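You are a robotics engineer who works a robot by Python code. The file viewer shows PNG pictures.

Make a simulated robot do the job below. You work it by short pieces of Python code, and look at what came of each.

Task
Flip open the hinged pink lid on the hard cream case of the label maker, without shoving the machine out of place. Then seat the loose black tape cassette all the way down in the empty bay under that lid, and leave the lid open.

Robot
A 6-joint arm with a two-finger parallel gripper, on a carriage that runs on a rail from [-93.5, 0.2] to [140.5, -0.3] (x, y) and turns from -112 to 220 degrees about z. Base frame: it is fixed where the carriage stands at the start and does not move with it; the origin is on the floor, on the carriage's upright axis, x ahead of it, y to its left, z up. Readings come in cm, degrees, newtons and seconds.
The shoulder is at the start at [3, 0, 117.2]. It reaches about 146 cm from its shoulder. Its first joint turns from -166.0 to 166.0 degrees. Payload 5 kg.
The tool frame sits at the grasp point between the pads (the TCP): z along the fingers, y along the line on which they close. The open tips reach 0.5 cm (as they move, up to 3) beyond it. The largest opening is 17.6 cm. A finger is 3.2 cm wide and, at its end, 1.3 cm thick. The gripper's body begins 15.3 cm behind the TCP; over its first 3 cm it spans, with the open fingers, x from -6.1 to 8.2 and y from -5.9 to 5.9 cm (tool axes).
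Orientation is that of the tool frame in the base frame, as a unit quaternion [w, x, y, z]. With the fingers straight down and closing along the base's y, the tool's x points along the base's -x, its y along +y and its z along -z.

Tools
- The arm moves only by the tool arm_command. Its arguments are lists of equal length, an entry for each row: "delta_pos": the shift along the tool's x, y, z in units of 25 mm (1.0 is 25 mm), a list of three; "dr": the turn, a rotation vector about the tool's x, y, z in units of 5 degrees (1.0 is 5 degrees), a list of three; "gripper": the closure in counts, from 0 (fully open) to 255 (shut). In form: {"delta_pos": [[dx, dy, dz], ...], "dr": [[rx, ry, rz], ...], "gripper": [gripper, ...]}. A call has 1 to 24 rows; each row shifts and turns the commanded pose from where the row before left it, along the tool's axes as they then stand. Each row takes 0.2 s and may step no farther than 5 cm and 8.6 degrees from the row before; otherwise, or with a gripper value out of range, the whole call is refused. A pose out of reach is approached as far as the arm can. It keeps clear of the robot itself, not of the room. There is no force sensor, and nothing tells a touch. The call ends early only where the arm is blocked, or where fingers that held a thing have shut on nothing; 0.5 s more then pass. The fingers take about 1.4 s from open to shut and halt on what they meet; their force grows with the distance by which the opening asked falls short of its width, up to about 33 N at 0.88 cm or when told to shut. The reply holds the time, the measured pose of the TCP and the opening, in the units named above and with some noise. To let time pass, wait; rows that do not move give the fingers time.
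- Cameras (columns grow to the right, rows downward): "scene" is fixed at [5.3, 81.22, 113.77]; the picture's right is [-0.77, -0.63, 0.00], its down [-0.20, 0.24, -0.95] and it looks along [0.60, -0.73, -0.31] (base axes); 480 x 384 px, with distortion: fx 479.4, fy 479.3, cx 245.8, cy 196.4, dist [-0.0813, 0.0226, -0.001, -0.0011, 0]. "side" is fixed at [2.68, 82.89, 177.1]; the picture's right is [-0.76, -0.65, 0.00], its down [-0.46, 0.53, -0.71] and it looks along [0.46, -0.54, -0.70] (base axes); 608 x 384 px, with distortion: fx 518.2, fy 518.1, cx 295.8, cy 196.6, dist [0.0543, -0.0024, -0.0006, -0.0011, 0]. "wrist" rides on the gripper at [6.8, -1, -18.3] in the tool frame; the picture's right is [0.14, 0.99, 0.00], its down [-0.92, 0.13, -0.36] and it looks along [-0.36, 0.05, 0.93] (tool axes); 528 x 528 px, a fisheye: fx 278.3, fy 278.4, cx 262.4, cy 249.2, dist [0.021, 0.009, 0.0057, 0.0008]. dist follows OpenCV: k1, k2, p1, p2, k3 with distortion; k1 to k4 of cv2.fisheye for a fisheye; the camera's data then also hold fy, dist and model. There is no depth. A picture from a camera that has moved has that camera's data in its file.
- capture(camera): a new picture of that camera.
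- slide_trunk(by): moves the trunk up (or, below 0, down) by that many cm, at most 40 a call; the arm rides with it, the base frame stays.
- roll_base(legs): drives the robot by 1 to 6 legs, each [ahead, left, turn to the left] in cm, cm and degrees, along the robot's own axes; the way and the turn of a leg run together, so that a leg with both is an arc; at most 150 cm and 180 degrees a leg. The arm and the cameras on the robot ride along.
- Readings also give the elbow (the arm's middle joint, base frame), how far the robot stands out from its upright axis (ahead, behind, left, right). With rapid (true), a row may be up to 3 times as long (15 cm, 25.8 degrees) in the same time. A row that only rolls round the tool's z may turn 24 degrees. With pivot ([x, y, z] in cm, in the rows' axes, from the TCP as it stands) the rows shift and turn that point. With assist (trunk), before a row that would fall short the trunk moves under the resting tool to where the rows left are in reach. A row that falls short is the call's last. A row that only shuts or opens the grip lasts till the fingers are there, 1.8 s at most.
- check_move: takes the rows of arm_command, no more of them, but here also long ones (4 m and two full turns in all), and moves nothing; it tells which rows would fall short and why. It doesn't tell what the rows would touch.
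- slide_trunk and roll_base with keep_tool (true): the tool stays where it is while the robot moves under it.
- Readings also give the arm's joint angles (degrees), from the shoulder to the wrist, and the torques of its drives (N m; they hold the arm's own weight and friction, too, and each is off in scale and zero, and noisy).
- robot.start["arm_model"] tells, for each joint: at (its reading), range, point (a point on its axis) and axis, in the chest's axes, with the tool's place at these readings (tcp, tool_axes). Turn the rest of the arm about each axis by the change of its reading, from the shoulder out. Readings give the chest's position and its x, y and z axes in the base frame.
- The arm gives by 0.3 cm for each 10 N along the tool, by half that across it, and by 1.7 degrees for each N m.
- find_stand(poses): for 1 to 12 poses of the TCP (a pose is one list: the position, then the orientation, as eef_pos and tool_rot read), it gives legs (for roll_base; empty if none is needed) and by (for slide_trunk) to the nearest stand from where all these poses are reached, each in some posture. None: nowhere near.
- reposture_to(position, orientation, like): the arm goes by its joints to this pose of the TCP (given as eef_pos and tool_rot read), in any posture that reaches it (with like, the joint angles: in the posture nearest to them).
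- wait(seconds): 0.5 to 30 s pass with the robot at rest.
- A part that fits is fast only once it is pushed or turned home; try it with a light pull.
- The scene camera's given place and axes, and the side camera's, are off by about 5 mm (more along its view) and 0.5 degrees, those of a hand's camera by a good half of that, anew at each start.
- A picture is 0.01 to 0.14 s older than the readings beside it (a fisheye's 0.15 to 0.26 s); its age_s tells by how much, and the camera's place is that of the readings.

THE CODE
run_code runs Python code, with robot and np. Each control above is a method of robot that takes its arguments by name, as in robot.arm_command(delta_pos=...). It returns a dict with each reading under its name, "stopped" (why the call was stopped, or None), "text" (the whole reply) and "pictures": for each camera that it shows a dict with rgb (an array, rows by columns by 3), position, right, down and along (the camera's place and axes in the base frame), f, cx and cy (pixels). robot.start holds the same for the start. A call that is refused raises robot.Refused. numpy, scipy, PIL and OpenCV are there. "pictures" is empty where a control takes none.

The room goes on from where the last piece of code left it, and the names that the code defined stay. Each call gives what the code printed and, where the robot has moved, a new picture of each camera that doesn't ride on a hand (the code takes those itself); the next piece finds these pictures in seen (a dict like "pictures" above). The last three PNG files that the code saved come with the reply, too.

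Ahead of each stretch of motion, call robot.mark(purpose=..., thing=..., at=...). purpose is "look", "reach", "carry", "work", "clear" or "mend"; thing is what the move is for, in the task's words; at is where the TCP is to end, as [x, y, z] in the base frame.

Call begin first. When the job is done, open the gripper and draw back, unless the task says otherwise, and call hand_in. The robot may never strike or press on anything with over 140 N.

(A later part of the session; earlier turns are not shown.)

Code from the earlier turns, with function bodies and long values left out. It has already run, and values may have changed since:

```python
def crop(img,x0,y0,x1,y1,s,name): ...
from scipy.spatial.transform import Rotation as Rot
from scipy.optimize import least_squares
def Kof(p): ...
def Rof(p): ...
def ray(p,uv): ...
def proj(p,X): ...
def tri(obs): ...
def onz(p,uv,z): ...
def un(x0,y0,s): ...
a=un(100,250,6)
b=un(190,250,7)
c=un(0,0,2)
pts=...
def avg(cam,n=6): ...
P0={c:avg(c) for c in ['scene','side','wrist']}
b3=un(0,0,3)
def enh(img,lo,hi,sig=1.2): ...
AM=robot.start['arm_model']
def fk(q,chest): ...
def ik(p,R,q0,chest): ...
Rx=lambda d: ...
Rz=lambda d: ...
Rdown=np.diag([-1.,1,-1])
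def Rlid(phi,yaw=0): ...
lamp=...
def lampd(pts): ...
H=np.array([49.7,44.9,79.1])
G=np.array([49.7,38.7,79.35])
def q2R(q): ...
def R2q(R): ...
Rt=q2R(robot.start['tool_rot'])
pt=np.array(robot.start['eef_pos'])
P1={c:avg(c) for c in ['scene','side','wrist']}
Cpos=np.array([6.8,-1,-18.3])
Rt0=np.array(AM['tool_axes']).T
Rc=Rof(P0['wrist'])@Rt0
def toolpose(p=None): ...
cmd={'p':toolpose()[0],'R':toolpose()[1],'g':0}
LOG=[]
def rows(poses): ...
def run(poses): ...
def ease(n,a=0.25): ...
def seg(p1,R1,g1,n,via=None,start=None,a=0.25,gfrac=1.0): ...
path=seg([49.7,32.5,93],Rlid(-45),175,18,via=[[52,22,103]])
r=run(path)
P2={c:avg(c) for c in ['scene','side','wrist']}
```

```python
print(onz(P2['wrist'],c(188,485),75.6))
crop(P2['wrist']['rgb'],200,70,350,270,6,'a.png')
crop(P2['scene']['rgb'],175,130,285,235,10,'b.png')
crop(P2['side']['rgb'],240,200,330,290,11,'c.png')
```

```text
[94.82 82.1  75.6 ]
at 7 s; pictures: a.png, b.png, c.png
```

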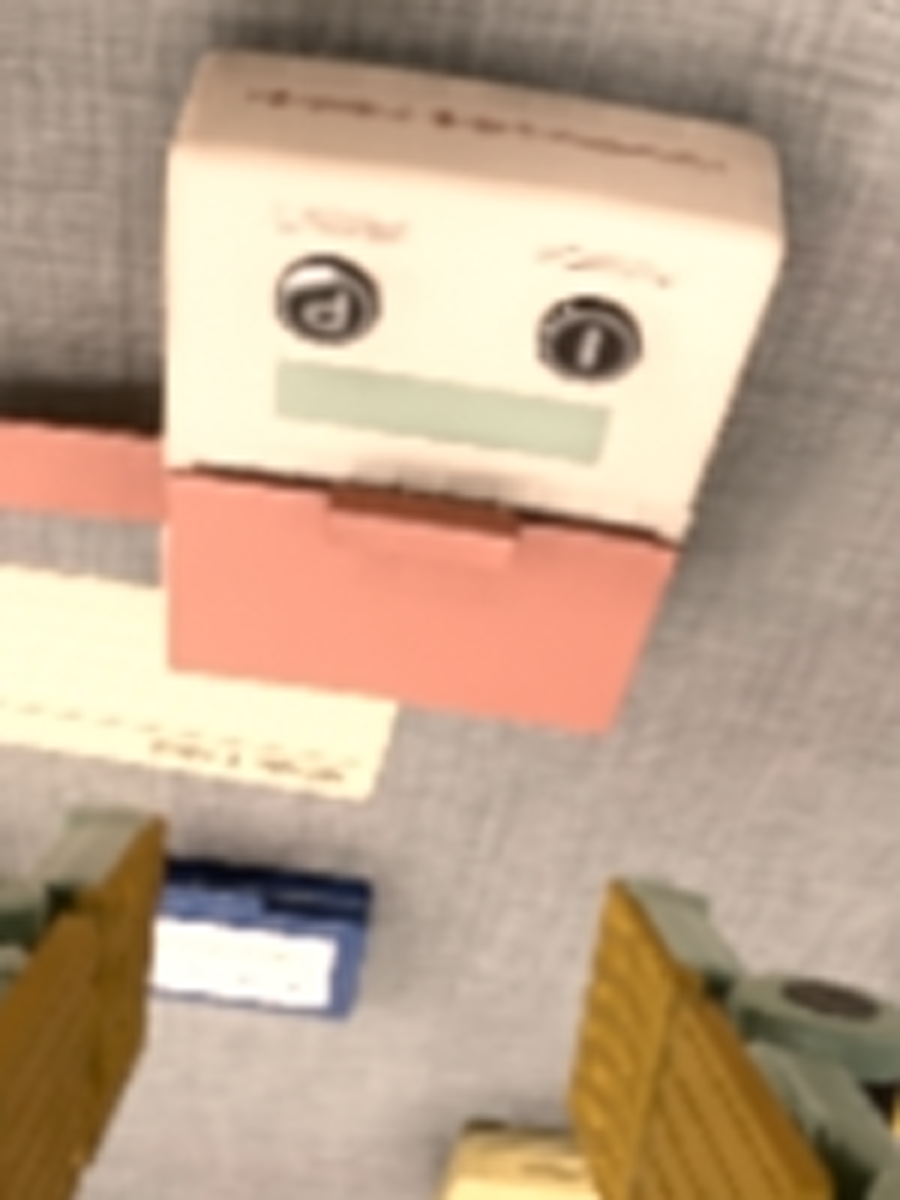

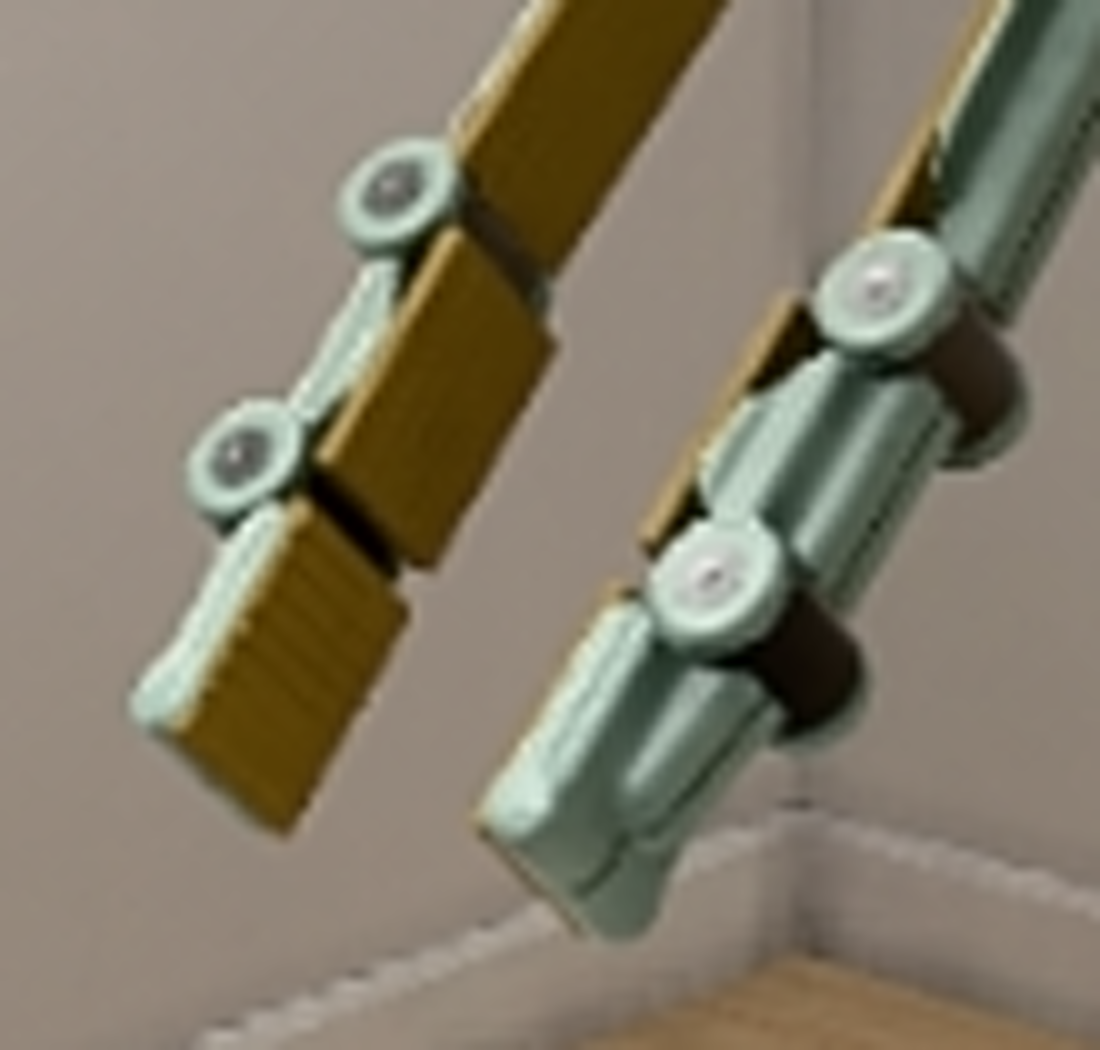

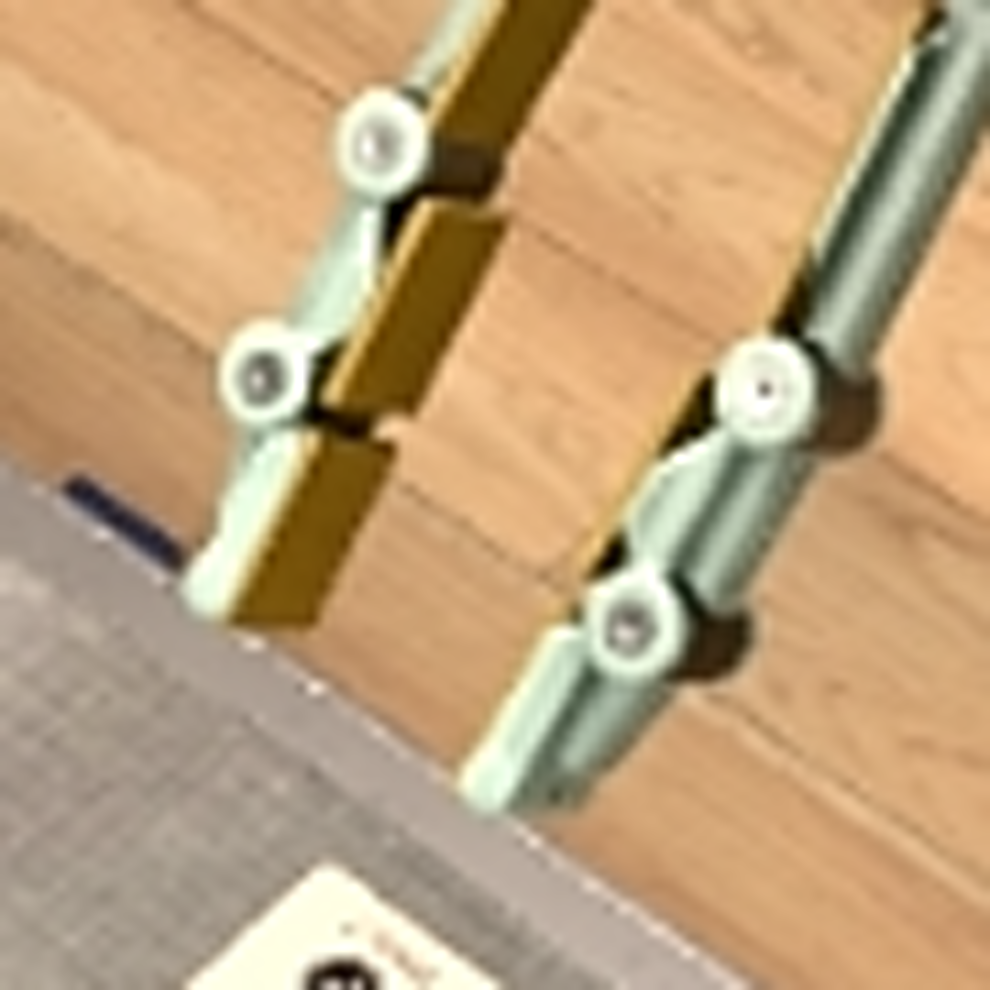

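```python
crop(P1['scene']['rgb'],250,10,350,110,10,'a.png')
crop(P1['side']['rgb'],300,40,400,140,10,'b.png')
crop(P1['wrist']['rgb'],420,100,528,320,5,'c.png')
```

```text
at 7 s; pictures: a.png, b.png, c.png
```

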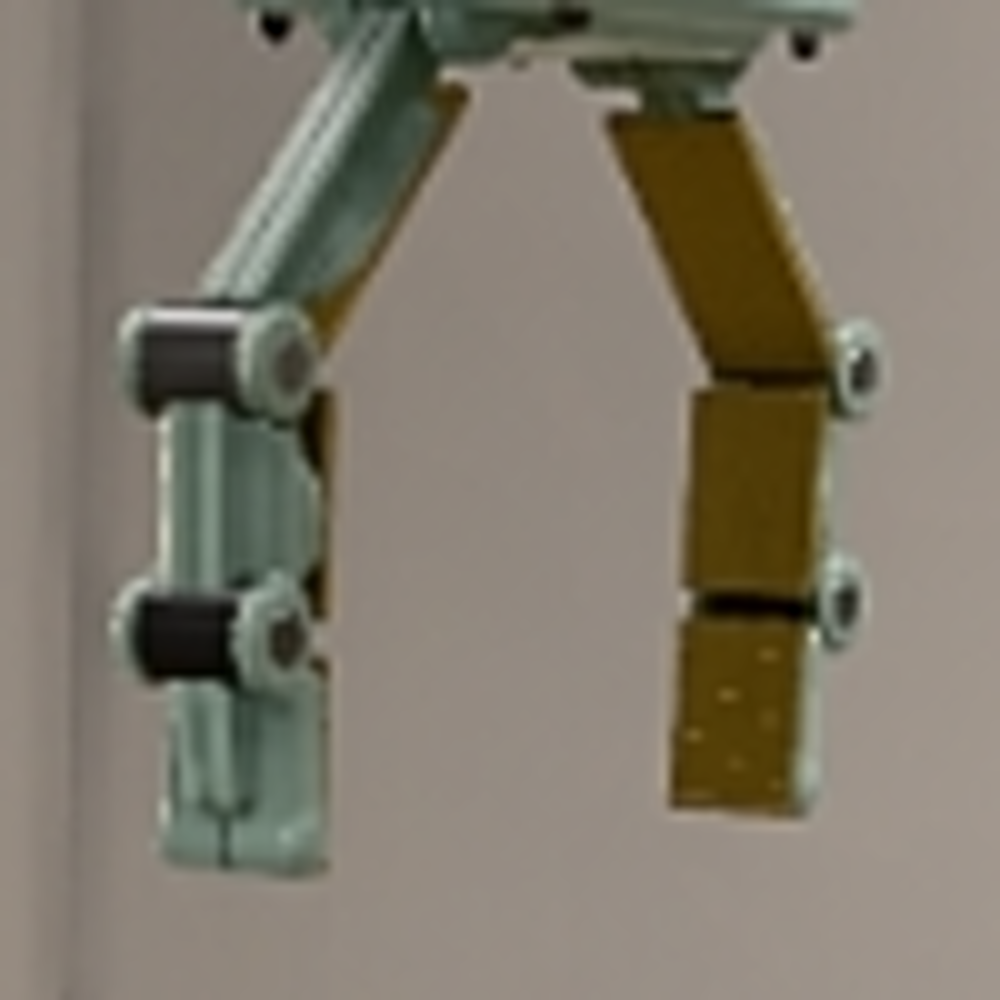

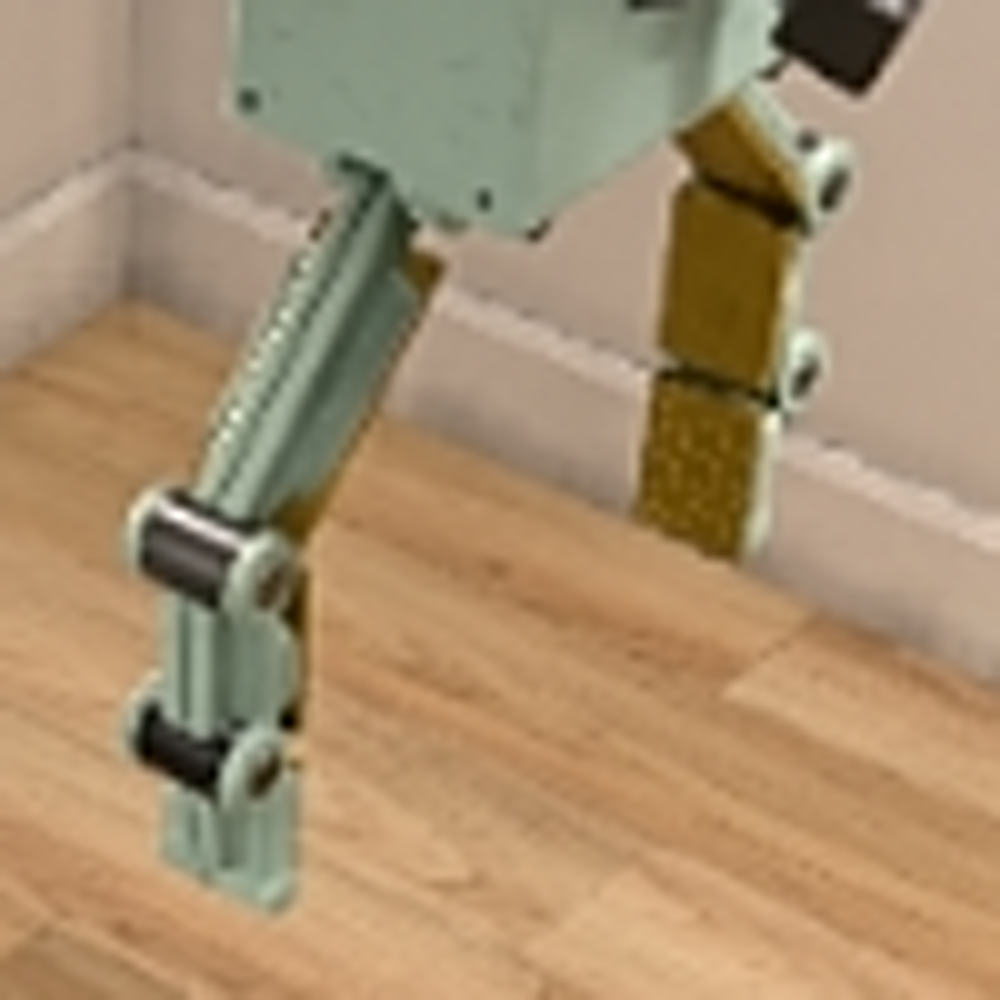

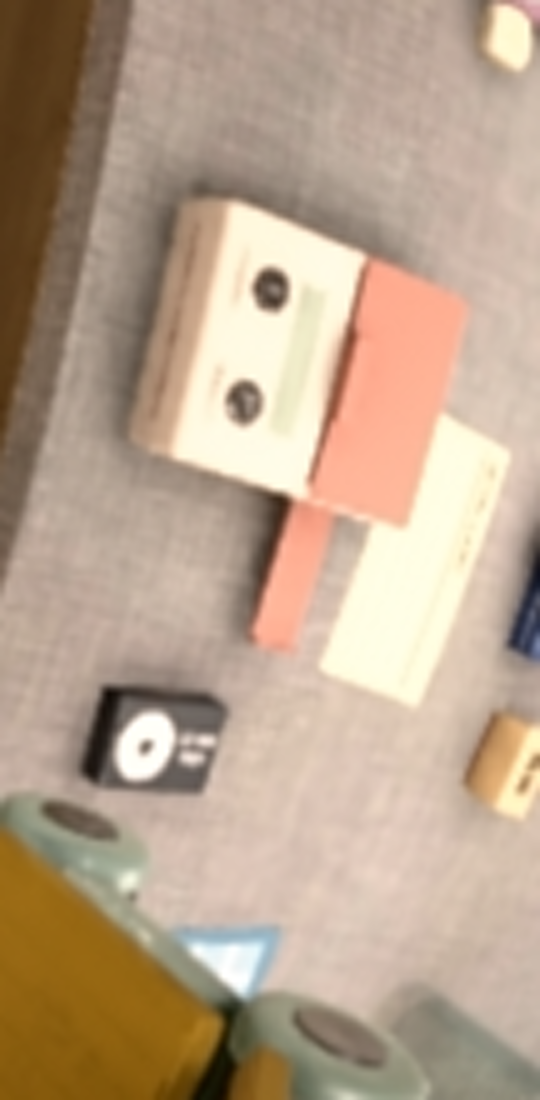

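```python
FR={}
def addframe(name,PP,reading):
    p,R=toolpose(PP['wrist']);FR[name]=dict(P=PP,p=p,R=R,read=np.array(reading['eef_pos']),w=reading['gripper_width'])
addframe('0',P0,robot.start);addframe('1',P1,dict(eef_pos=[60.45,-3.56,104.99],gripper_width=17.62));addframe('2',P2,LOG[-1][0])
OBS=[]
def add(fr,cam,f,d,sig=0.4):
    for k,v in d.items(): OBS.append((fr,cam,k,np.array(f(*v)),sig))
add('0','scene',un(160,0,9),{('k2',1,1):(237,405),('k1',1,1):(245,617),('k2',1,-1):(799,405),('k1',1,-1):(793,590),('tip',-1,-1):(667,752),('tip',1,-1):(750,757)})
add('0','side',b3,{('k2',1,1):(731,175),('k1',1,1):(737,231),('k2',1,-1):(909,75),('k1',1,-1):(908,131),('tip',-1,-1):(868,174),('tip',1,-1):(894,184)},0.7)
add('1','scene',un(250,10,10),{('k2',1,1):(292,364),('k1',1,1):(287,642),('k2',1,-1):(863,368),('k1',1,-1):(846,605),('tip',-1,-1):(671,806),('tip',1,-1):(786,815)})
add('1','side',un(300,40,10),{('k2',1,1):(271,582),('k1',1,1):(263,778),('k2',1,-1):(835,187),('k1',1,-1):(806,375),('tip',-1,-1):(635,523),('tip',1,-1):(735,560)})
add('0','wrist',un(30,190,5),{('k1',1,-1):(274,135),('tip',1,-1):(553,74),('tip',-1,-1):(555,283)},.6)
add('0','wrist',un(225,225,5),{('k1',1,1):(1052,195),('tip',1,1):(795,67),('tip',-1,1):(741,256)},.6)
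add('0','wrist',c,{('k2',1,-1):(52,497),('k2',1,1):(972,614),'btn1':(982,108),'btn2':(986,68),'cass hub':(963,259)},.8)
w2=un(200,70,6)
add('2','wrist',w2,{('tip',1,-1):(164,818),('tip',1,1):(611,880),('tip',-1,1):(568,1105),('tip',-1,-1):(145,1040),('k1',1,1):(832,998)},.6)
add('2','wrist',c,{('k1',1,-1):(381,433),('k2',1,-1):(322,490),('k2',1,1):(733,543),'cass hub':(268,229),'paper2':(369,324)},.8)
add('2','scene',un(175,130,10),{('k2',-1,-1):(393,188),('k1',-1,-1):(240,457),('k2',-1,1):(879,287),('k1',-1,1):(711,576),('tip',-1,-1):(177,738),('tip',1,-1):(289,838),('tip',-1,1):(474,824),('tip',1,1):(583,936)})
add('2','side',un(240,200,11),{('k2',-1,-1):(379,144),('k1',-1,-1):(263,377),('k2',-1,1):(764,387),('k1',-1,1):(631,627),('tip',-1,-1):(230,625),('tip',1,-1):(315,628)})
use=['lid back near','lid back far','lid front near','lid front far','btn1','btn2','cass hub','paper','paper2','bar a','bar b','bar c','bar d','case bottom','cass c1','cass c2','cass c3','cass c4','cass bot']
add('0','scene',a,{k:pts[k][0] for k in use},.5);add('0','side',b,{k:pts[k][1] for k in use},.5)
add('0','scene',a,{'d1':(577,198),'d2':(746,271),'d3':(708,298)},.5)
add('2','wrist',w2,{'btn1':(327,303),'btn2':(589,342),'lid front far':(169,474),'lid front near':(679,549),'lid back far':(168,668),'lid back near':(610,738),'bar d':(331,507),'bar c':(520,534),'bar b':(330,535),'bar a':(512,563),'d1':(279,361),'d2':(611,407),'d3':(600,465)},.5)
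add('1','wrist',un(420,100,5),{'btn2':(271,289),'btn1':(245,401),'cass hub':(146,746),'lid front near':(369,260),'lid front far':(314,497),'lid back near':(468,301),'lid back far':(407,527),'paper2':(320,667)},.5)
def mkcam(base,pos,R):
    d={k:base[k] for k in ['f','fy','cx','cy','dist','model','rgb']};d.update(position=pos,right=R[0],down=R[1],along=R[2]);return d
def rv2R(v): return Rot.from_rotvec(np.radians(v)).as_matrix()
def getpose(S,fr):
    F=FR[fr];return F['p']+F['R']@S['co']+S['dp'+fr][:3],rv2R(S['dp'+fr][3:])@F['R']
def getcam(S,fr,cam):
    base=FR[fr]['P'][cam]
    if cam=='wrist':
        p,R=getpose(S,fr);return mkcam(base,p+R@(Cpos+S[cam][:3]),rv2R(S[cam][3:])@Rc@R.T)
    return mkcam(base,base['position']+Rof(base).T@S[cam][:3],rv2R(S[cam][3:])@Rof(base))
def feat(S,fr,k):
    if isinstance(k,str): return S['X'+k]
    hw,kx,ky1,ky2,l1,l2,dw=S['fin'];w=FR[fr]['w']/2;tz=S['tz%.1f'%FR[fr]['w']][0]
    v={'tip':[hw,w+dw,tz],'k1':[kx,w+ky1,tz-l1],'k2':[kx,w+ky2,tz-l2]}[k[0]]
    p,R=getpose(S,fr);return p+R@(np.array(v)*[k[1],k[2],1])
def BA(verbose=True):
    pri={'scene':(np.zeros(6),[.4,.4,.8,.4,.4,.4]),'side':(np.zeros(6),[.4,.4,.8,.4,.4,.4]),'wrist':(np.zeros(6),[.25,.25,.4,.3,.3,.3]),'co':(np.zeros(3),[.05]*3),
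     'fin':(np.array([1.6,1.7,1.4,1.4,4,8.8,0]),[.05,.5,.5,.5,1,1,.1])}
    for fr,F in FR.items():
        pri['dp'+fr]=(np.r_[(F['read']-F['p'])/2,0,0,0],[.06]*3+[.08]*3)
        pri['tz%.1f'%F['w']]=(np.array([0.5 if F['w']>17 else 2.8]),[.08 if F['w']>17 else .5])
    for k in {o[2] for o in OBS if isinstance(o[2],str)}:
        pri['X'+k]=(tri([(FR[o[0]]['P'][o[1]],o[3]) for o in OBS if o[2]==k])[0],[50]*3)
    keys=list(pri);x0=np.concatenate([pri[k][0] for k in keys]);sg=np.concatenate([pri[k][1] for k in keys]);ix=np.cumsum([0]+[len(pri[k][0]) for k in keys])
    unp=lambda x:{k:x[ix[i]:ix[i+1]] for i,k in enumerate(keys)}
    grp={}
    for o in OBS: grp.setdefault(o[:2],[]).append(o)
    def res(x):
        S=unp(x);out=[]
        for (fr,cam),os_ in grp.items():
            uv=proj(getcam(S,fr,cam),[feat(S,fr,o[2]) for o in os_]);out.append(((uv-[o[3] for o in os_])/np.array([o[4] for o in os_])[:,None]).ravel())
        return np.concatenate(out+[(x-x0)/sg])
    s=least_squares(res,x0,loss='soft_l1',f_scale=2,max_nfev=15);S=unp(s.x);SD=unp(np.sqrt(np.diag(np.linalg.inv(s.jac.T@s.jac))))
    rr=s.fun[:2*len(OBS)].reshape(-1,2);oo=[o for g in grp.values() for o in g]
    print('rms',np.sqrt((rr**2).mean()))
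    for o,e in zip(oo,rr):
        if np.abs(e).max()>2: print('  big',o[:3],e)
    if verbose:
        for k in sorted(keys): print(k,S[k],'+-',SD[k])
    return S
S=BA()
```

```text
rms 21.24483231671301
  big ('0', 'scene', ('k2', 1, 1)) [-1.3  -3.38]
  big ('0', 'scene', ('k1', 1, 1)) [-2.9 -4. ]
  big ('0', 'scene', ('k2', 1, -1)) [2.09 2.93]
  big ('0', 'scene', ('k1', 1, -1)) [1.13 2.06]
  big ('0', 'scene', 'lid back near') [57.07  0.7 ]
  big ('0', 'scene', 'lid front near') [83.3   1.94]
  big ('0', 'scene', 'lid front far') [25.22  1.36]
  big ('0', 'scene', 'btn1') [88.9  5.3]
  big ('0', 'scene', 'btn2') [120.44   2.06]
  big ('0', 'scene', 'cass hub') [-8.4 -2.4]
  big ('0', 'scene', 'paper2') [ -2.41 -23.03]
  big ('0', 'scene', 'bar a') [24.88  0.69]
  big ('0', 'scene', 'bar b') [11.86  0.47]
  big ('0', 'scene', 'bar c') [27.15  0.72]
  big ('0', 'scene', 'bar d') [14.37  0.61]
  big ('0', 'scene', 'd1') [-12.92  -2.02]
  big ('0', 'scene', 'd2') [-13.    -1.02]
  big ('0', 'scene', 'd3') [-13.77  -1.19]
  big ('0', 'side', ('k2', 1, 1)) [2.29 0.14]
  big ('0', 'side', ('k2', 1, -1)) [1.54 2.33]
  big ('0', 'side', 'lid back near') [37.12 47.04]
  big ('0', 'side', 'lid back far') [-1.57 32.26]
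  big ('0', 'side', 'lid front near') [53.11 32.2 ]
  big ('0', 'side', 'lid front far') [12.75 18.32]
  big ('0', 'side', 'btn1') [54.81 13.82]
  big ('0', 'side', 'btn2') [76.25 18.27]
  big ('0', 'side', 'cass hub') [-15.36 -13.16]
  big ('0', 'side', 'paper') [-6.64 -1.94]
  big ('0', 'side', 'paper2') [-9.1   1.26]
  big ('0', 'side', 'bar a') [14.77 28.11]
  big ('0', 'side', 'bar b') [ 4.94 22.13]
  big ('0', 'side', 'bar c') [16.1  26.53]
  big ('0', 'side', 'bar d') [ 6.31 19.85]
  big ('0', 'side', 'case bottom') [-5.1  -2.49]
  big ('0', 'side', 'cass c1') [-7.92 -1.33]
  big ('0', 'side', 'cass c2') [-7.78 -1.46]
  big ('0', 'side', 'cass c3') [-7.19 -1.69]
  big ('0', 'side', 'cass c4') [-7.41 -1.55]
  big ('0', 'side', 'cass bot') [-7.81 -1.46]
  big ('1', 'scene', ('k2', 1, 1)) [ 0.63 -3.5 ]
  big ('1', 'scene', ('k1', 1, 1)) [-1.23 -4.47]
  big ('1', 'scene', ('k2', 1, -1)) [4.29 4.91]
  big ('1', 'scene', ('k1', 1, -1)) [2.82 3.42]
  big ('1', 'side', ('k1', 1, 1)) [-2.05 -3.33]
  big ('1', 'side', ('k2', 1, -1)) [-0.53  2.69]
  big ('1', 'side', ('tip', -1, -1)) [-0.86 -2.67]
  big ('0', 'wrist', ('tip', 1, 1)) [ 1.85 -2.27]
  big ('0', 'wrist', ('tip', -1, 1)) [ 0.6  -2.73]
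  big ('0', 'wrist', ('k2', 1, -1)) [1.51 2.49]
  big ('0', 'wrist', 'btn1') [ 5.23 11.31]
  big ('0', 'wrist', 'btn2') [ 6.7  13.29]
  big ('0', 'wrist', 'cass hub') [ 0.2  -3.46]
  big ('2', 'wrist', ('tip', 1, 1)) [ 0.47 -2.13]
  big ('2', 'wrist', ('tip', -1, 1)) [ 0.7 -3. ]
  big ('2', 'wrist', 'cass hub') [20.59 -9.02]
  big ('2', 'wrist', 'paper2') [ 1.53 -6.86]
  big ('2', 'wrist', 'btn1') [-23.95   0.38]
  big ('2', 'wrist', 'btn2') [-50.98   0.14]
  big ('2', 'wrist', 'lid front far') [-24.42   1.33]
  big ('2', 'wrist', 'lid front near') [-84.6    1.91]
  big ('2', 'wrist', 'lid back far') [-9.03 -1.32]
  big ('2', 'wrist', 'lid back near') [-57.81   0.81]
  big ('2', 'wrist', 'bar d') [-75.52   2.59]
  big ('2', 'wrist', 'bar c') [-103.64    9.55]
  big ('2', 'wrist', 'bar b') [-71.89   1.91]
  big ('2', 'wrist', 'bar a') [-99.3    6.66]
  big ('2', 'wrist', 'd1') [ 2.17 -0.85]
  big ('2', 'wrist', 'd2') [ 2.32 -0.55]
  big ('2', 'wrist', 'd3') [ 2.75 -0.67]
  big ('2', 'scene', ('k1', -1, -1)) [-4.02 -3.64]
  big ('2', 'scene', ('k2', -1, 1)) [0.62 4.96]
  big ('2', 'scene', ('k1', -1, 1)) [-2.78  2.95]
  big ('2', 'scene', ('tip', -1, -1)) [-4.82 -5.08]
  big ('2', 'scene', ('tip', 1, -1)) [-6.65 -2.46]
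  big ('2', 'scene', ('tip', -1, 1)) [-6.82 -0.6 ]
  big ('2', 'scene', ('tip', 1, 1)) [-8.99 -0.46]
  big ('2', 'side', ('k2', -1, -1)) [ 2.26 -2.16]
  big ('2', 'side', ('k1', -1, -1)) [ 1.49 -4.82]
  big ('2', 'side', ('k1', -1, 1)) [-0.35 -2.8 ]
  big ('2', 'side', ('tip', -1, -1)) [ 0.58 -6.26]
  big ('2', 'side', ('tip', 1, -1)) [-0.5  -5.68]
  big ('1', 'wrist', 'btn2') [ 0.88 15.97]
  big ('1', 'wrist', 'btn1') [0.51 4.56]
  big ('1', 'wrist', 'cass hub') [ -0.23 -23.42]
  big ('1', 'wrist', 'lid front near') [ 1.78 36.94]
  big ('1', 'wrist', 'lid front far') [0.5  7.08]
  big ('1', 'wrist', 'lid back near') [ 0.93 25.44]
  big ('1', 'wrist', 'lid back far') [ 2.32 -3.41]
  big ('1', 'wrist', 'paper2') [ -1.56 -20.11]
Xbar a [53.86 42.97 78.95] +- [1.83 0.91 0.48]
Xbar b [56.13 42.87 78.23] +- [0.49 0.27 0.22]
Xbar c [54.   42.54 78.77] +- [2.13 1.08 0.62]
Xbar d [56.37 42.35 77.97] +- [0.66 0.33 0.25]
Xbtn1 [53.49 37.04 76.72] +- [0.4  0.35 0.35]
Xbtn2 [50.04 36.36 77.83] +- [1.16 0.54 0.32]
Xcase bottom [60.5  40.66 73.74] +- [0.5  0.38 0.43]
Xcass bot [63.31 40.54 74.32] +- [0.42 0.32 0.37]
Xcass c1 [63.81 40.64 74.6 ] +- [0.41 0.31 0.36]
Xcass c2 [63.31 40.53 74.56] +- [0.42 0.32 0.37]
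Xcass c3 [63.3  39.65 74.62] +- [0.43 0.33 0.37]
Xcass c4 [63.81 39.75 74.62] +- [0.42 0.32 0.37]
Xcass hub [66.29 38.94 73.42] +- [0.39 0.29 0.25]
Xd1 [52.54 35.67 79.48] +- [0.2 0.2 0.2]
Xd2 [46.82 35.56 79.5 ] +- [0.19 0.17 0.18]
Xd3 [46.7  37.08 79.45] +- [0.2  0.18 0.18]
Xlid back far [55.43 45.59 79.44] +- [0.21 0.19 0.2 ]
Xlid back near [48.78 44.7  80.95] +- [2.25 1.31 0.42]
Xlid front far [56.6  41.67 77.57] +- [0.57 0.34 0.23]
Xlid front near [49.63 40.67 79.3 ] +- [2.49 1.28 0.52]
Xpaper [61.22 41.31 73.76] +- [0.45 0.34 0.4 ]
Xpaper2 [60.68 43.28 77.9 ] +- [0.22 0.21 0.29]
co [-0.1   0.21 -0.05] +- [0.07 0.11 0.06]
dp0 [ 0.16  0.09  0.07  0.03  0.04 -0.13] +- [0.06 0.09 0.06 0.08 0.08 0.11]
dp1 [ 0.15  0.37  0.31  0.25 -0.03 -0.22] +- [0.07 0.14 0.1  0.14 0.08 0.14]
dp2 [ 0.2   0.07  0.04  0.67 -1.06 -0.33] +- [0.08 0.06 0.06 0.43 0.43 0.25]
fin [1.55 1.75 1.79 1.9  4.32 9.19 0.01] +- [0.02 0.04 0.04 0.04 0.06 0.06 0.03]
scene [ 0.17 -0.14  0.28 -0.45 -0.23  2.24] +- [0.22 0.21 0.37 0.13 0.15 0.25]
side [ 0.51 -0.23 -0.98  0.18  0.23  0.83] +- [0.35 0.33 0.42 0.16 0.17 0.19]
tz17.6 [0.29] +- [0.14]
tz5.7 [2.7] +- [0.15]
wrist [ 0.13  0.27  0.65  1.79  0.53 -0.06] +- [0.09 0.07 0.15 0.25 0.2  0.1 ]
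at 7 s; pictures: none, as the robot has not moved
```

```python
OBS=[o for o in OBS if not(o[0]=='0' and o[1] in('scene','side') and isinstance(o[2],str) and o[2] in use)]
idn=lambda u,v:(u,v)
add('0','scene',idn,{k:pts[k][0] for k in use},.5);add('0','side',idn,{k:pts[k][1] for k in use},.5)
S=BA()
```

```text
rms 0.5123218014357265
Xbar a [47.93 38.87 79.84] +- [0.08 0.11 0.12]
Xbar b [51.34 38.87 79.79] +- [0.08 0.11 0.12]
Xbar c [47.92 38.06 79.81] +- [0.08 0.11 0.12]
Xbar d [51.37 38.09 79.8 ] +- [0.08 0.11 0.13]
Xbtn1 [51.84 33.91 78.96] +- [0.07 0.1  0.12]
Xbtn2 [47.45 33.93 78.94] +- [0.07 0.1  0.12]
Xcase bottom [44.73 44.68 75.33] +- [0.18 0.19 0.24]
Xcass bot [64.08 40.26 75.25] +- [0.24 0.2  0.24]
Xcass c1 [67.9  40.44 76.66] +- [0.25 0.2  0.23]
Xcass c2 [64.27 40.08 76.6 ] +- [0.24 0.2  0.23]
Xcass c3 [64.42 34.2  76.84] +- [0.24 0.21 0.23]
Xcass c4 [68.07 34.47 76.76] +- [0.25 0.21 0.24]
Xcass hub [66.32 36.15 76.76] +- [0.09 0.11 0.14]
Xd1 [52.58 35.52 78.8 ] +- [0.08 0.11 0.13]
Xd2 [46.75 35.44 78.79] +- [0.08 0.11 0.13]
Xd3 [46.63 36.96 78.74] +- [0.08 0.11 0.13]
Xlid back far [54.5  44.66 79.06] +- [0.09 0.12 0.12]
Xlid back near [44.77 44.8  79.13] +- [0.08 0.12 0.12]
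Xlid front far [54.48 38.52 79.11] +- [0.08 0.11 0.13]
Xlid front near [44.82 38.56 79.02] +- [0.08 0.11 0.12]
Xpaper [49.04 47.56 75.04] +- [0.2  0.18 0.24]
Xpaper2 [61.79 46.61 75.01] +- [0.11 0.13 0.14]
co [ 0.01  0.   -0.  ] +- [0.05 0.04 0.05]
dp0 [ 0.11 -0.02  0.1   0.01  0.02 -0.03] +- [0.05 0.05 0.05 0.07 0.07 0.07]
dp1 [ 0.07  0.09 -0.01 -0.03  0.01  0.02] +- [0.05 0.05 0.05 0.07 0.07 0.07]
dp2 [ 0.13  0.03  0.06  0.03 -0.03 -0.01] +- [0.05 0.06 0.05 0.08 0.08 0.08]
fin [1.57 1.74 1.84 1.93 4.48 9.5  0.08] +- [0.02 0.03 0.03 0.03 0.04 0.04 0.02]
scene [ 0.1  -0.33 -1.48 -0.07 -0.01  0.7 ] +- [0.14 0.16 0.25 0.1  0.09 0.09]
side [ 0.14  0.02  0.01 -0.03  0.03  0.11] +- [0.25 0.26 0.28 0.12 0.12 0.08]
tz17.6 [0.47] +- [0.07]
tz5.7 [2.96] +- [0.09]
wrist [-0.17  0.2   0.51  0.55  0.13  0.19] +- [0.05 0.05 0.08 0.14 0.12 0.06]
at 7 s; pictures: none, as the robot has not moved
```

```python
yaw=-0.4
Rg=Rlid(-45,yaw);corner=np.array([1.57,0,3.0])
Gc=np.array([49.64,38.3,79.07])
pg=Gc-Rg@corner
print(pg)
robot.mark(purpose='reach',thing='hinged pink lid',at=pg.tolist())
r=run(seg(pg+[-0.05,0,1.1],Rg,186,8,via=[pg+[0,-1,4]]))
P3={c:avg(c) for c in ['scene','side','wrist']};addframe('3',P3,r)
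crop(P3['wrist']['rgb'],200,130,350,290,7,'a.png')
crop(P3['scene']['rgb'],160,230,260,320,11,'b.png')
crop(P3['side']['rgb'],225,245,315,335,11,'c.png')
```

```text
[49.63 37.29 82.3 ]
stopped None | t 8.6 | cmd [49.58 37.29 83.4 ] cam [49.59 37.37 83.19] read [49.79, 37.4, 83.29] | rot err [-0.11  0.18  0.2 ] | w 4.92
  q [-10.7, 54.9, 0.0, 109.0, 84.4, 44.2, -156.6] tau [7.88, -72.55, -2.81, -12.29, 0.82, 2.11, -0.43]
at 9 s; pictures: scene, side, a.png, b.png, c.png
```

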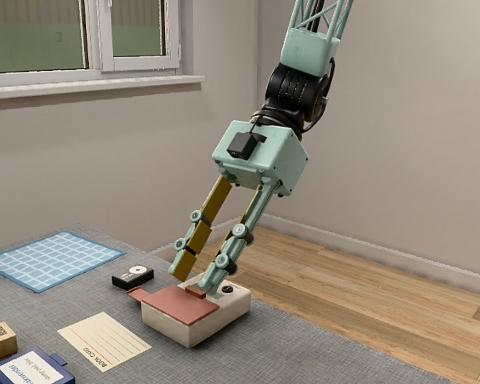

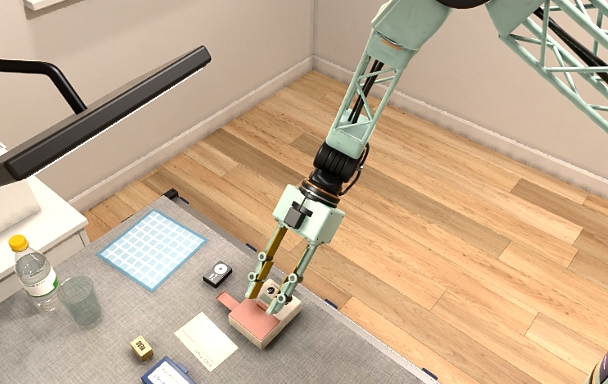

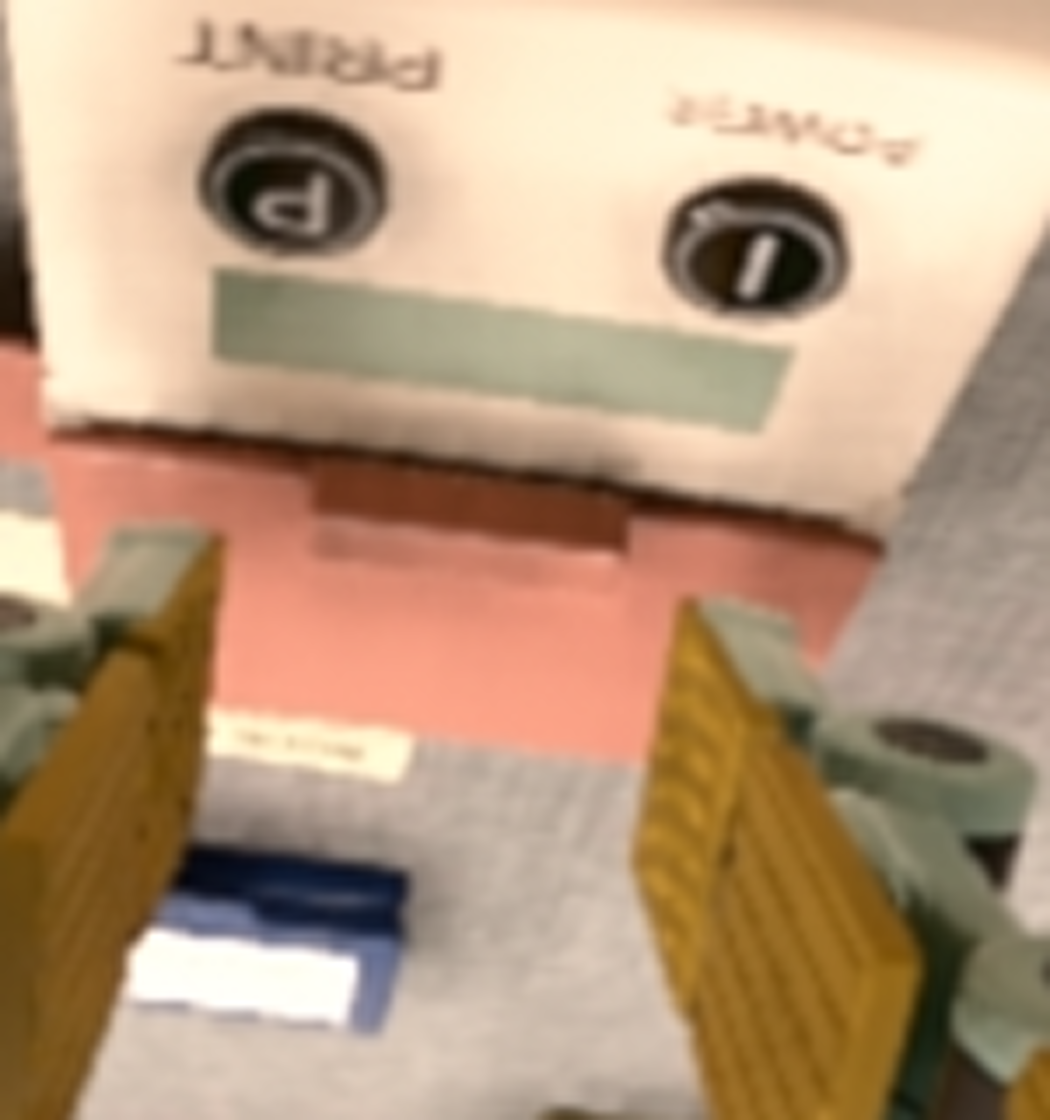

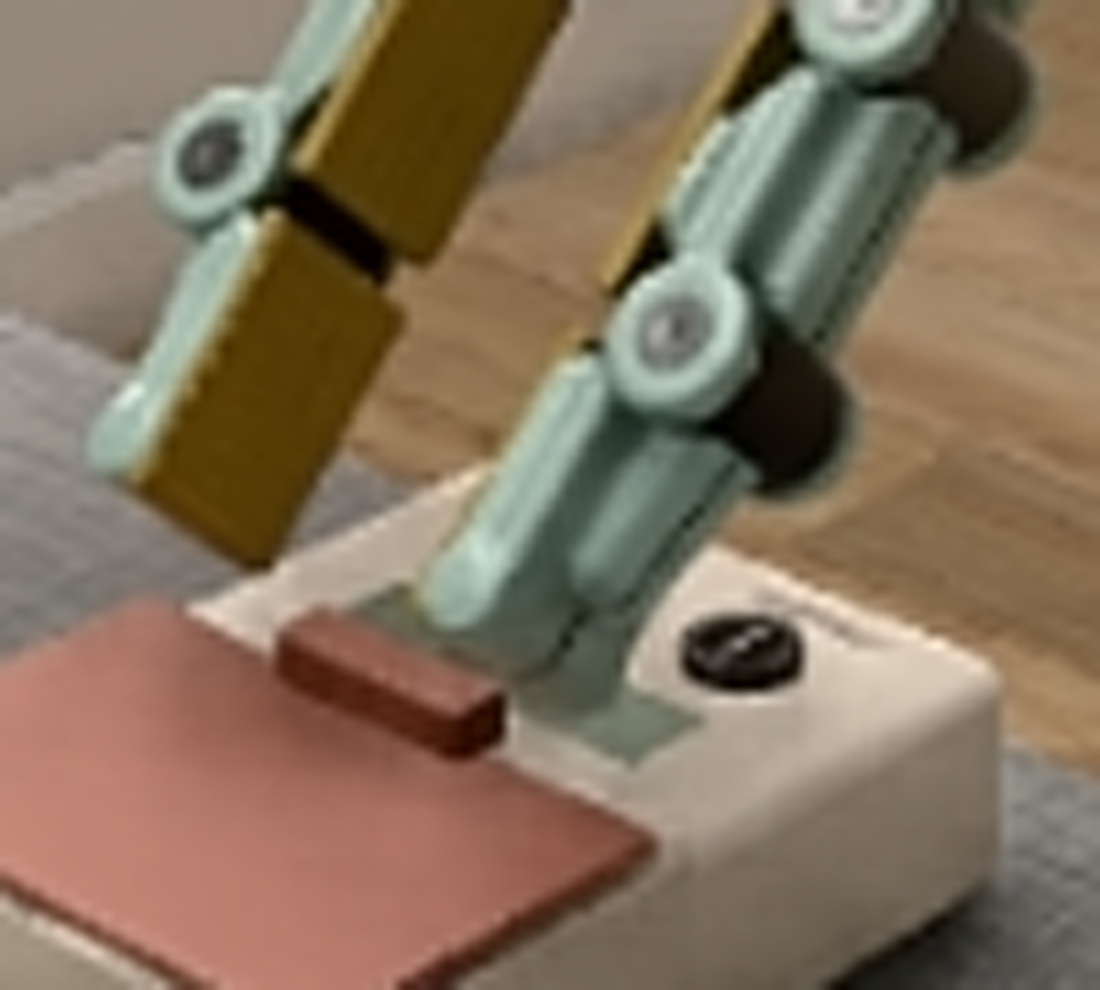

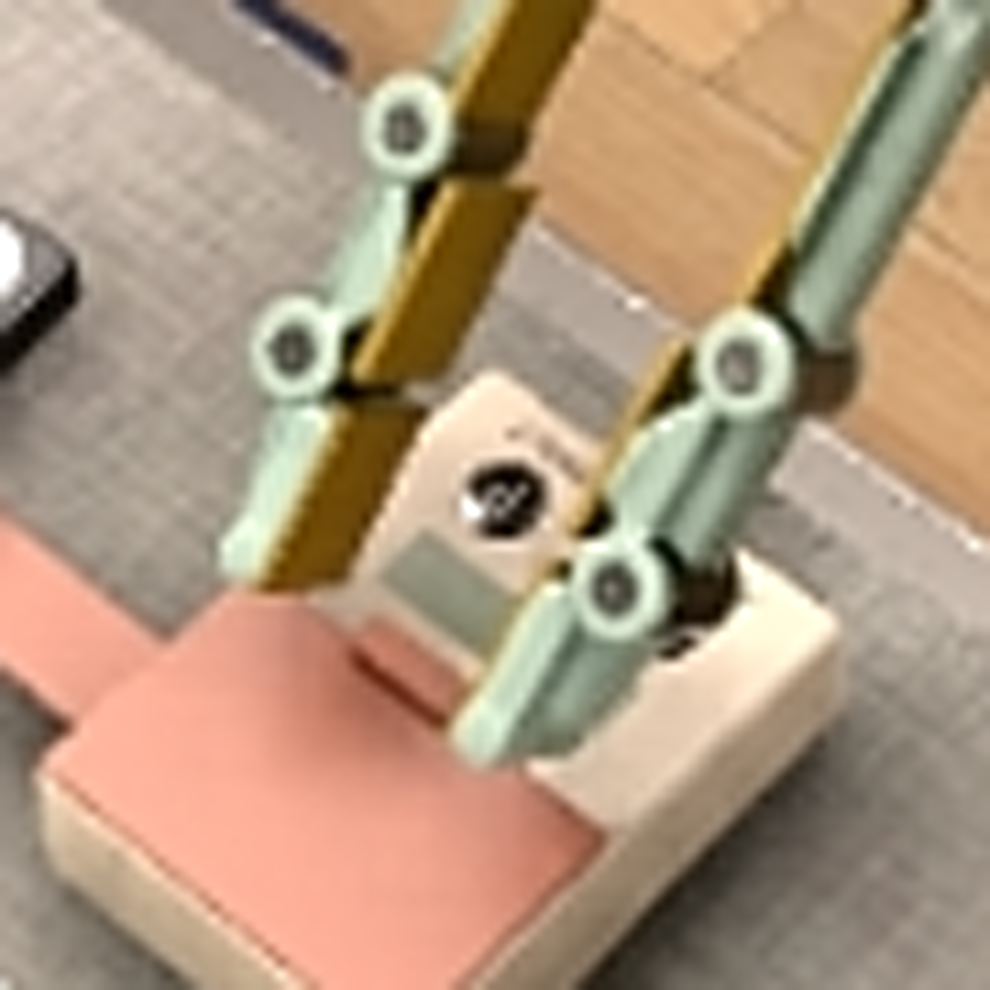

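```python
add('3','wrist',un(200,130,7),{('tip',1,-1):(223,536),('tip',1,1):(680,597),('tip',-1,1):(632,860),('k1',1,1):(931,740),'bar d':(312,511),'bar c':(626,553),'bar b':(316,550),'bar a':(620,592),'d1':(214,267),'d2':(797,347),'d3':(761,432),'lid front far':(47,448),'lid front near':(884,560),'btn1':(293,196),'btn2':(758,262)},.5)
add('3','scene',un(160,230,11),{('k1',-1,-1):(211,154),('k1',-1,1):(675,331),('tip',-1,-1):(135,484),('tip',1,-1):(262,574),('tip',-1,1):(412,600),'bar a':(461,715),'bar c':(506,692),'bar b':(277,634),'bar d':(321,609),'lid front near':(661,840),'lid front far':(147,594),'d2':(708,718),'d3':(635,767)})
add('3','side',un(225,245,11),{('k2',-1,-1):(404,128),('k1',-1,-1):(293,347),('k2',-1,1):(741,364),('k1',-1,1):(616,589),('tip',-1,-1):(260,590),('tip',1,-1):(343,591),'d1':(420,527)})
S=BA()
print('pose',getpose(S,'3')[0],'cmd',cmd['p'])
print(feat(S,'3',('tip',1,1)),feat(S,'3',('tip',1,-1)))
crop(P0['scene']['rgb'],135,290,205,355,15,'a.png')
```

```text
rms 0.5552854105043683
Xbar a [47.86 38.96 79.74] +- [0.06 0.09 0.1 ]
Xbar b [51.3  38.98 79.7 ] +- [0.06 0.09 0.1 ]
Xbar c [47.89 38.13 79.72] +- [0.06 0.09 0.1 ]
Xbar d [51.36 38.16 79.71] +- [0.06 0.09 0.1 ]
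Xbtn1 [51.8  33.98 78.89] +- [0.06 0.09 0.11]
Xbtn2 [47.39 34.   78.86] +- [0.06 0.09 0.11]
Xcase bottom [44.67 44.77 75.23] +- [0.18 0.18 0.22]
Xcass bot [64.06 40.34 75.14] +- [0.24 0.19 0.23]
Xcass c1 [67.89 40.52 76.55] +- [0.25 0.19 0.23]
Xcass c2 [64.26 40.16 76.49] +- [0.24 0.19 0.22]
Xcass c3 [64.4  34.27 76.74] +- [0.23 0.2  0.23]
Xcass c4 [68.06 34.54 76.66] +- [0.25 0.2  0.23]
Xcass hub [66.31 36.23 76.65] +- [0.09 0.1  0.12]
Xd1 [52.6  35.55 78.64] +- [0.06 0.1  0.11]
Xd2 [46.67 35.48 78.66] +- [0.06 0.09 0.1 ]
Xd3 [46.62 37.03 78.62] +- [0.06 0.09 0.1 ]
Xlid back far [54.47 44.75 78.96] +- [0.08 0.11 0.11]
Xlid back near [44.71 44.89 79.03] +- [0.08 0.11 0.11]
Xlid front far [54.47 38.58 79.02] +- [0.06 0.09 0.1 ]
Xlid front near [44.76 38.63 78.95] +- [0.06 0.09 0.1 ]
Xpaper [48.99 47.66 74.93] +- [0.19 0.17 0.23]
Xpaper2 [61.77 46.71 74.89] +- [0.1  0.12 0.13]
co [ 0.01 -0.01  0.  ] +- [0.04 0.04 0.05]
dp0 [ 0.12 -0.02  0.09 -0.    0.01 -0.03] +- [0.05 0.05 0.05 0.07 0.07 0.07]
dp1 [ 0.05  0.08 -0.02 -0.04  0.01  0.01] +- [0.05 0.05 0.04 0.07 0.07 0.07]
dp2 [ 0.1   0.05  0.02  0.01 -0.   -0.  ] +- [0.04 0.05 0.05 0.07 0.07 0.07]
dp3 [ 0.14  0.01  0.11  0.02 -0.02  0.01] +- [0.04 0.05 0.05 0.08 0.08 0.08]
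fin [1.57 1.72 1.85 1.94 4.48 9.51 0.08] +- [0.01 0.02 0.02 0.03 0.03 0.04 0.02]
scene [ 0.08 -0.23 -1.69 -0.08 -0.03  0.73] +- [0.14 0.15 0.22 0.09 0.09 0.08]
side [ 0.09 -0.01 -0.28  0.02  0.01  0.13] +- [0.24 0.26 0.23 0.12 0.12 0.08]
tz17.6 [0.48] +- [0.07]
tz4.9 [2.98] +- [0.09]
tz5.7 [3.] +- [0.09]
wrist [-0.19  0.2   0.51  0.51  0.1   0.19] +- [0.05 0.04 0.08 0.13 0.11 0.06]
pose [49.74 37.36 83.29] cmd [49.58 37.29 83.4 ]
[47.19 38.37 80.07] [52.27 38.35 80.06]
at 9 s; pictures: a.png
```

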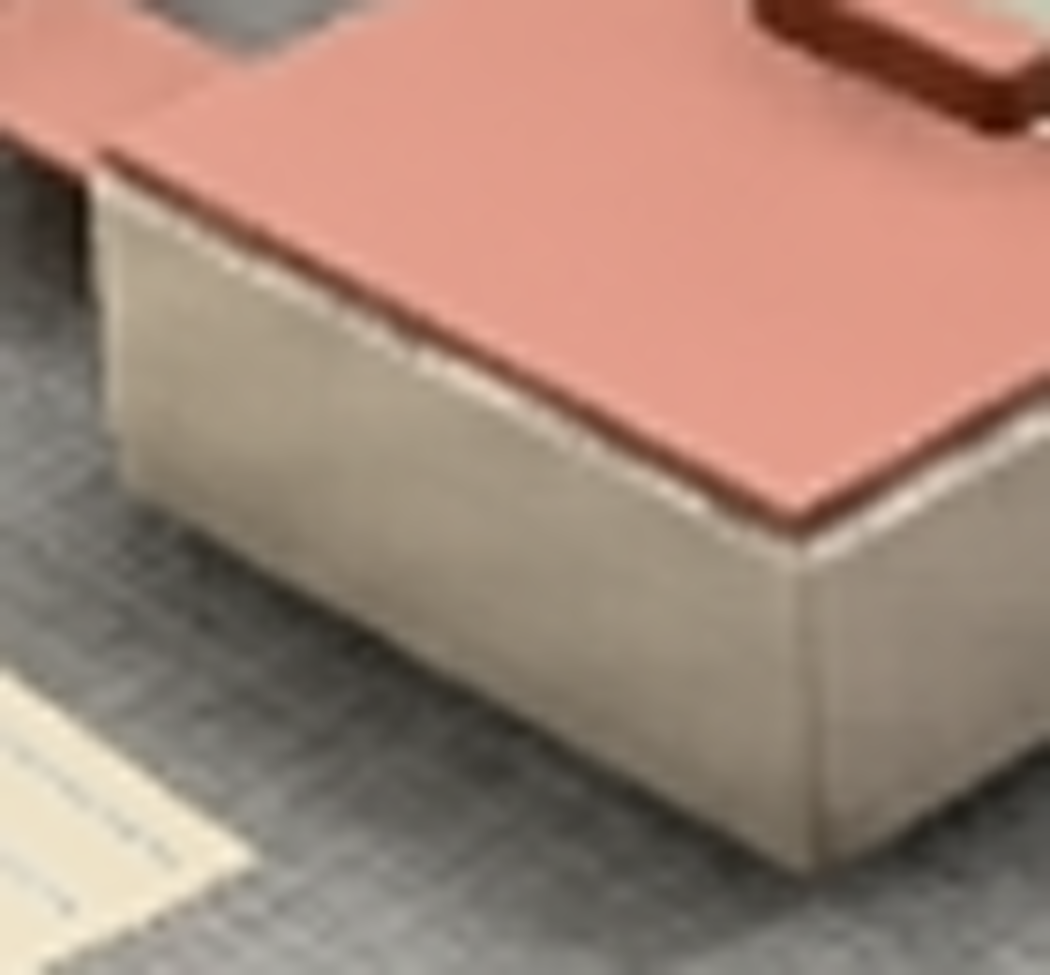

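```python
off=getpose(S,'3')[0]-cmd['p']
pg=cmd['p']+[-0.12,0,-1.05]
path=seg(pg,Rg,192,3)+[(pg,Rg,204),(pg,Rg,215),(pg,Rg,215)]
r=run(path)
P4={c:avg(c) for c in ['scene','side','wrist']}
crop(P4['wrist']['rgb'],200,130,350,290,7,'a.png')
crop(P4['scene']['rgb'],160,230,260,320,11,'b.png')
```

```text
stopped None | t 10.3 | cmd [49.46 37.29 82.35] cam [49.49 37.18 82.28] read [49.65, 37.38, 82.32] | rot err [0.05 0.3  0.17] | w 3.59
  q [-10.7, 55.7, 0.0, 109.0, 85.4, 44.1, -157.9] tau [7.65, -71.29, -2.77, -11.43, 0.55, 2.18, -0.41]
at 10 s; pictures: scene, side, a.png, b.png
```

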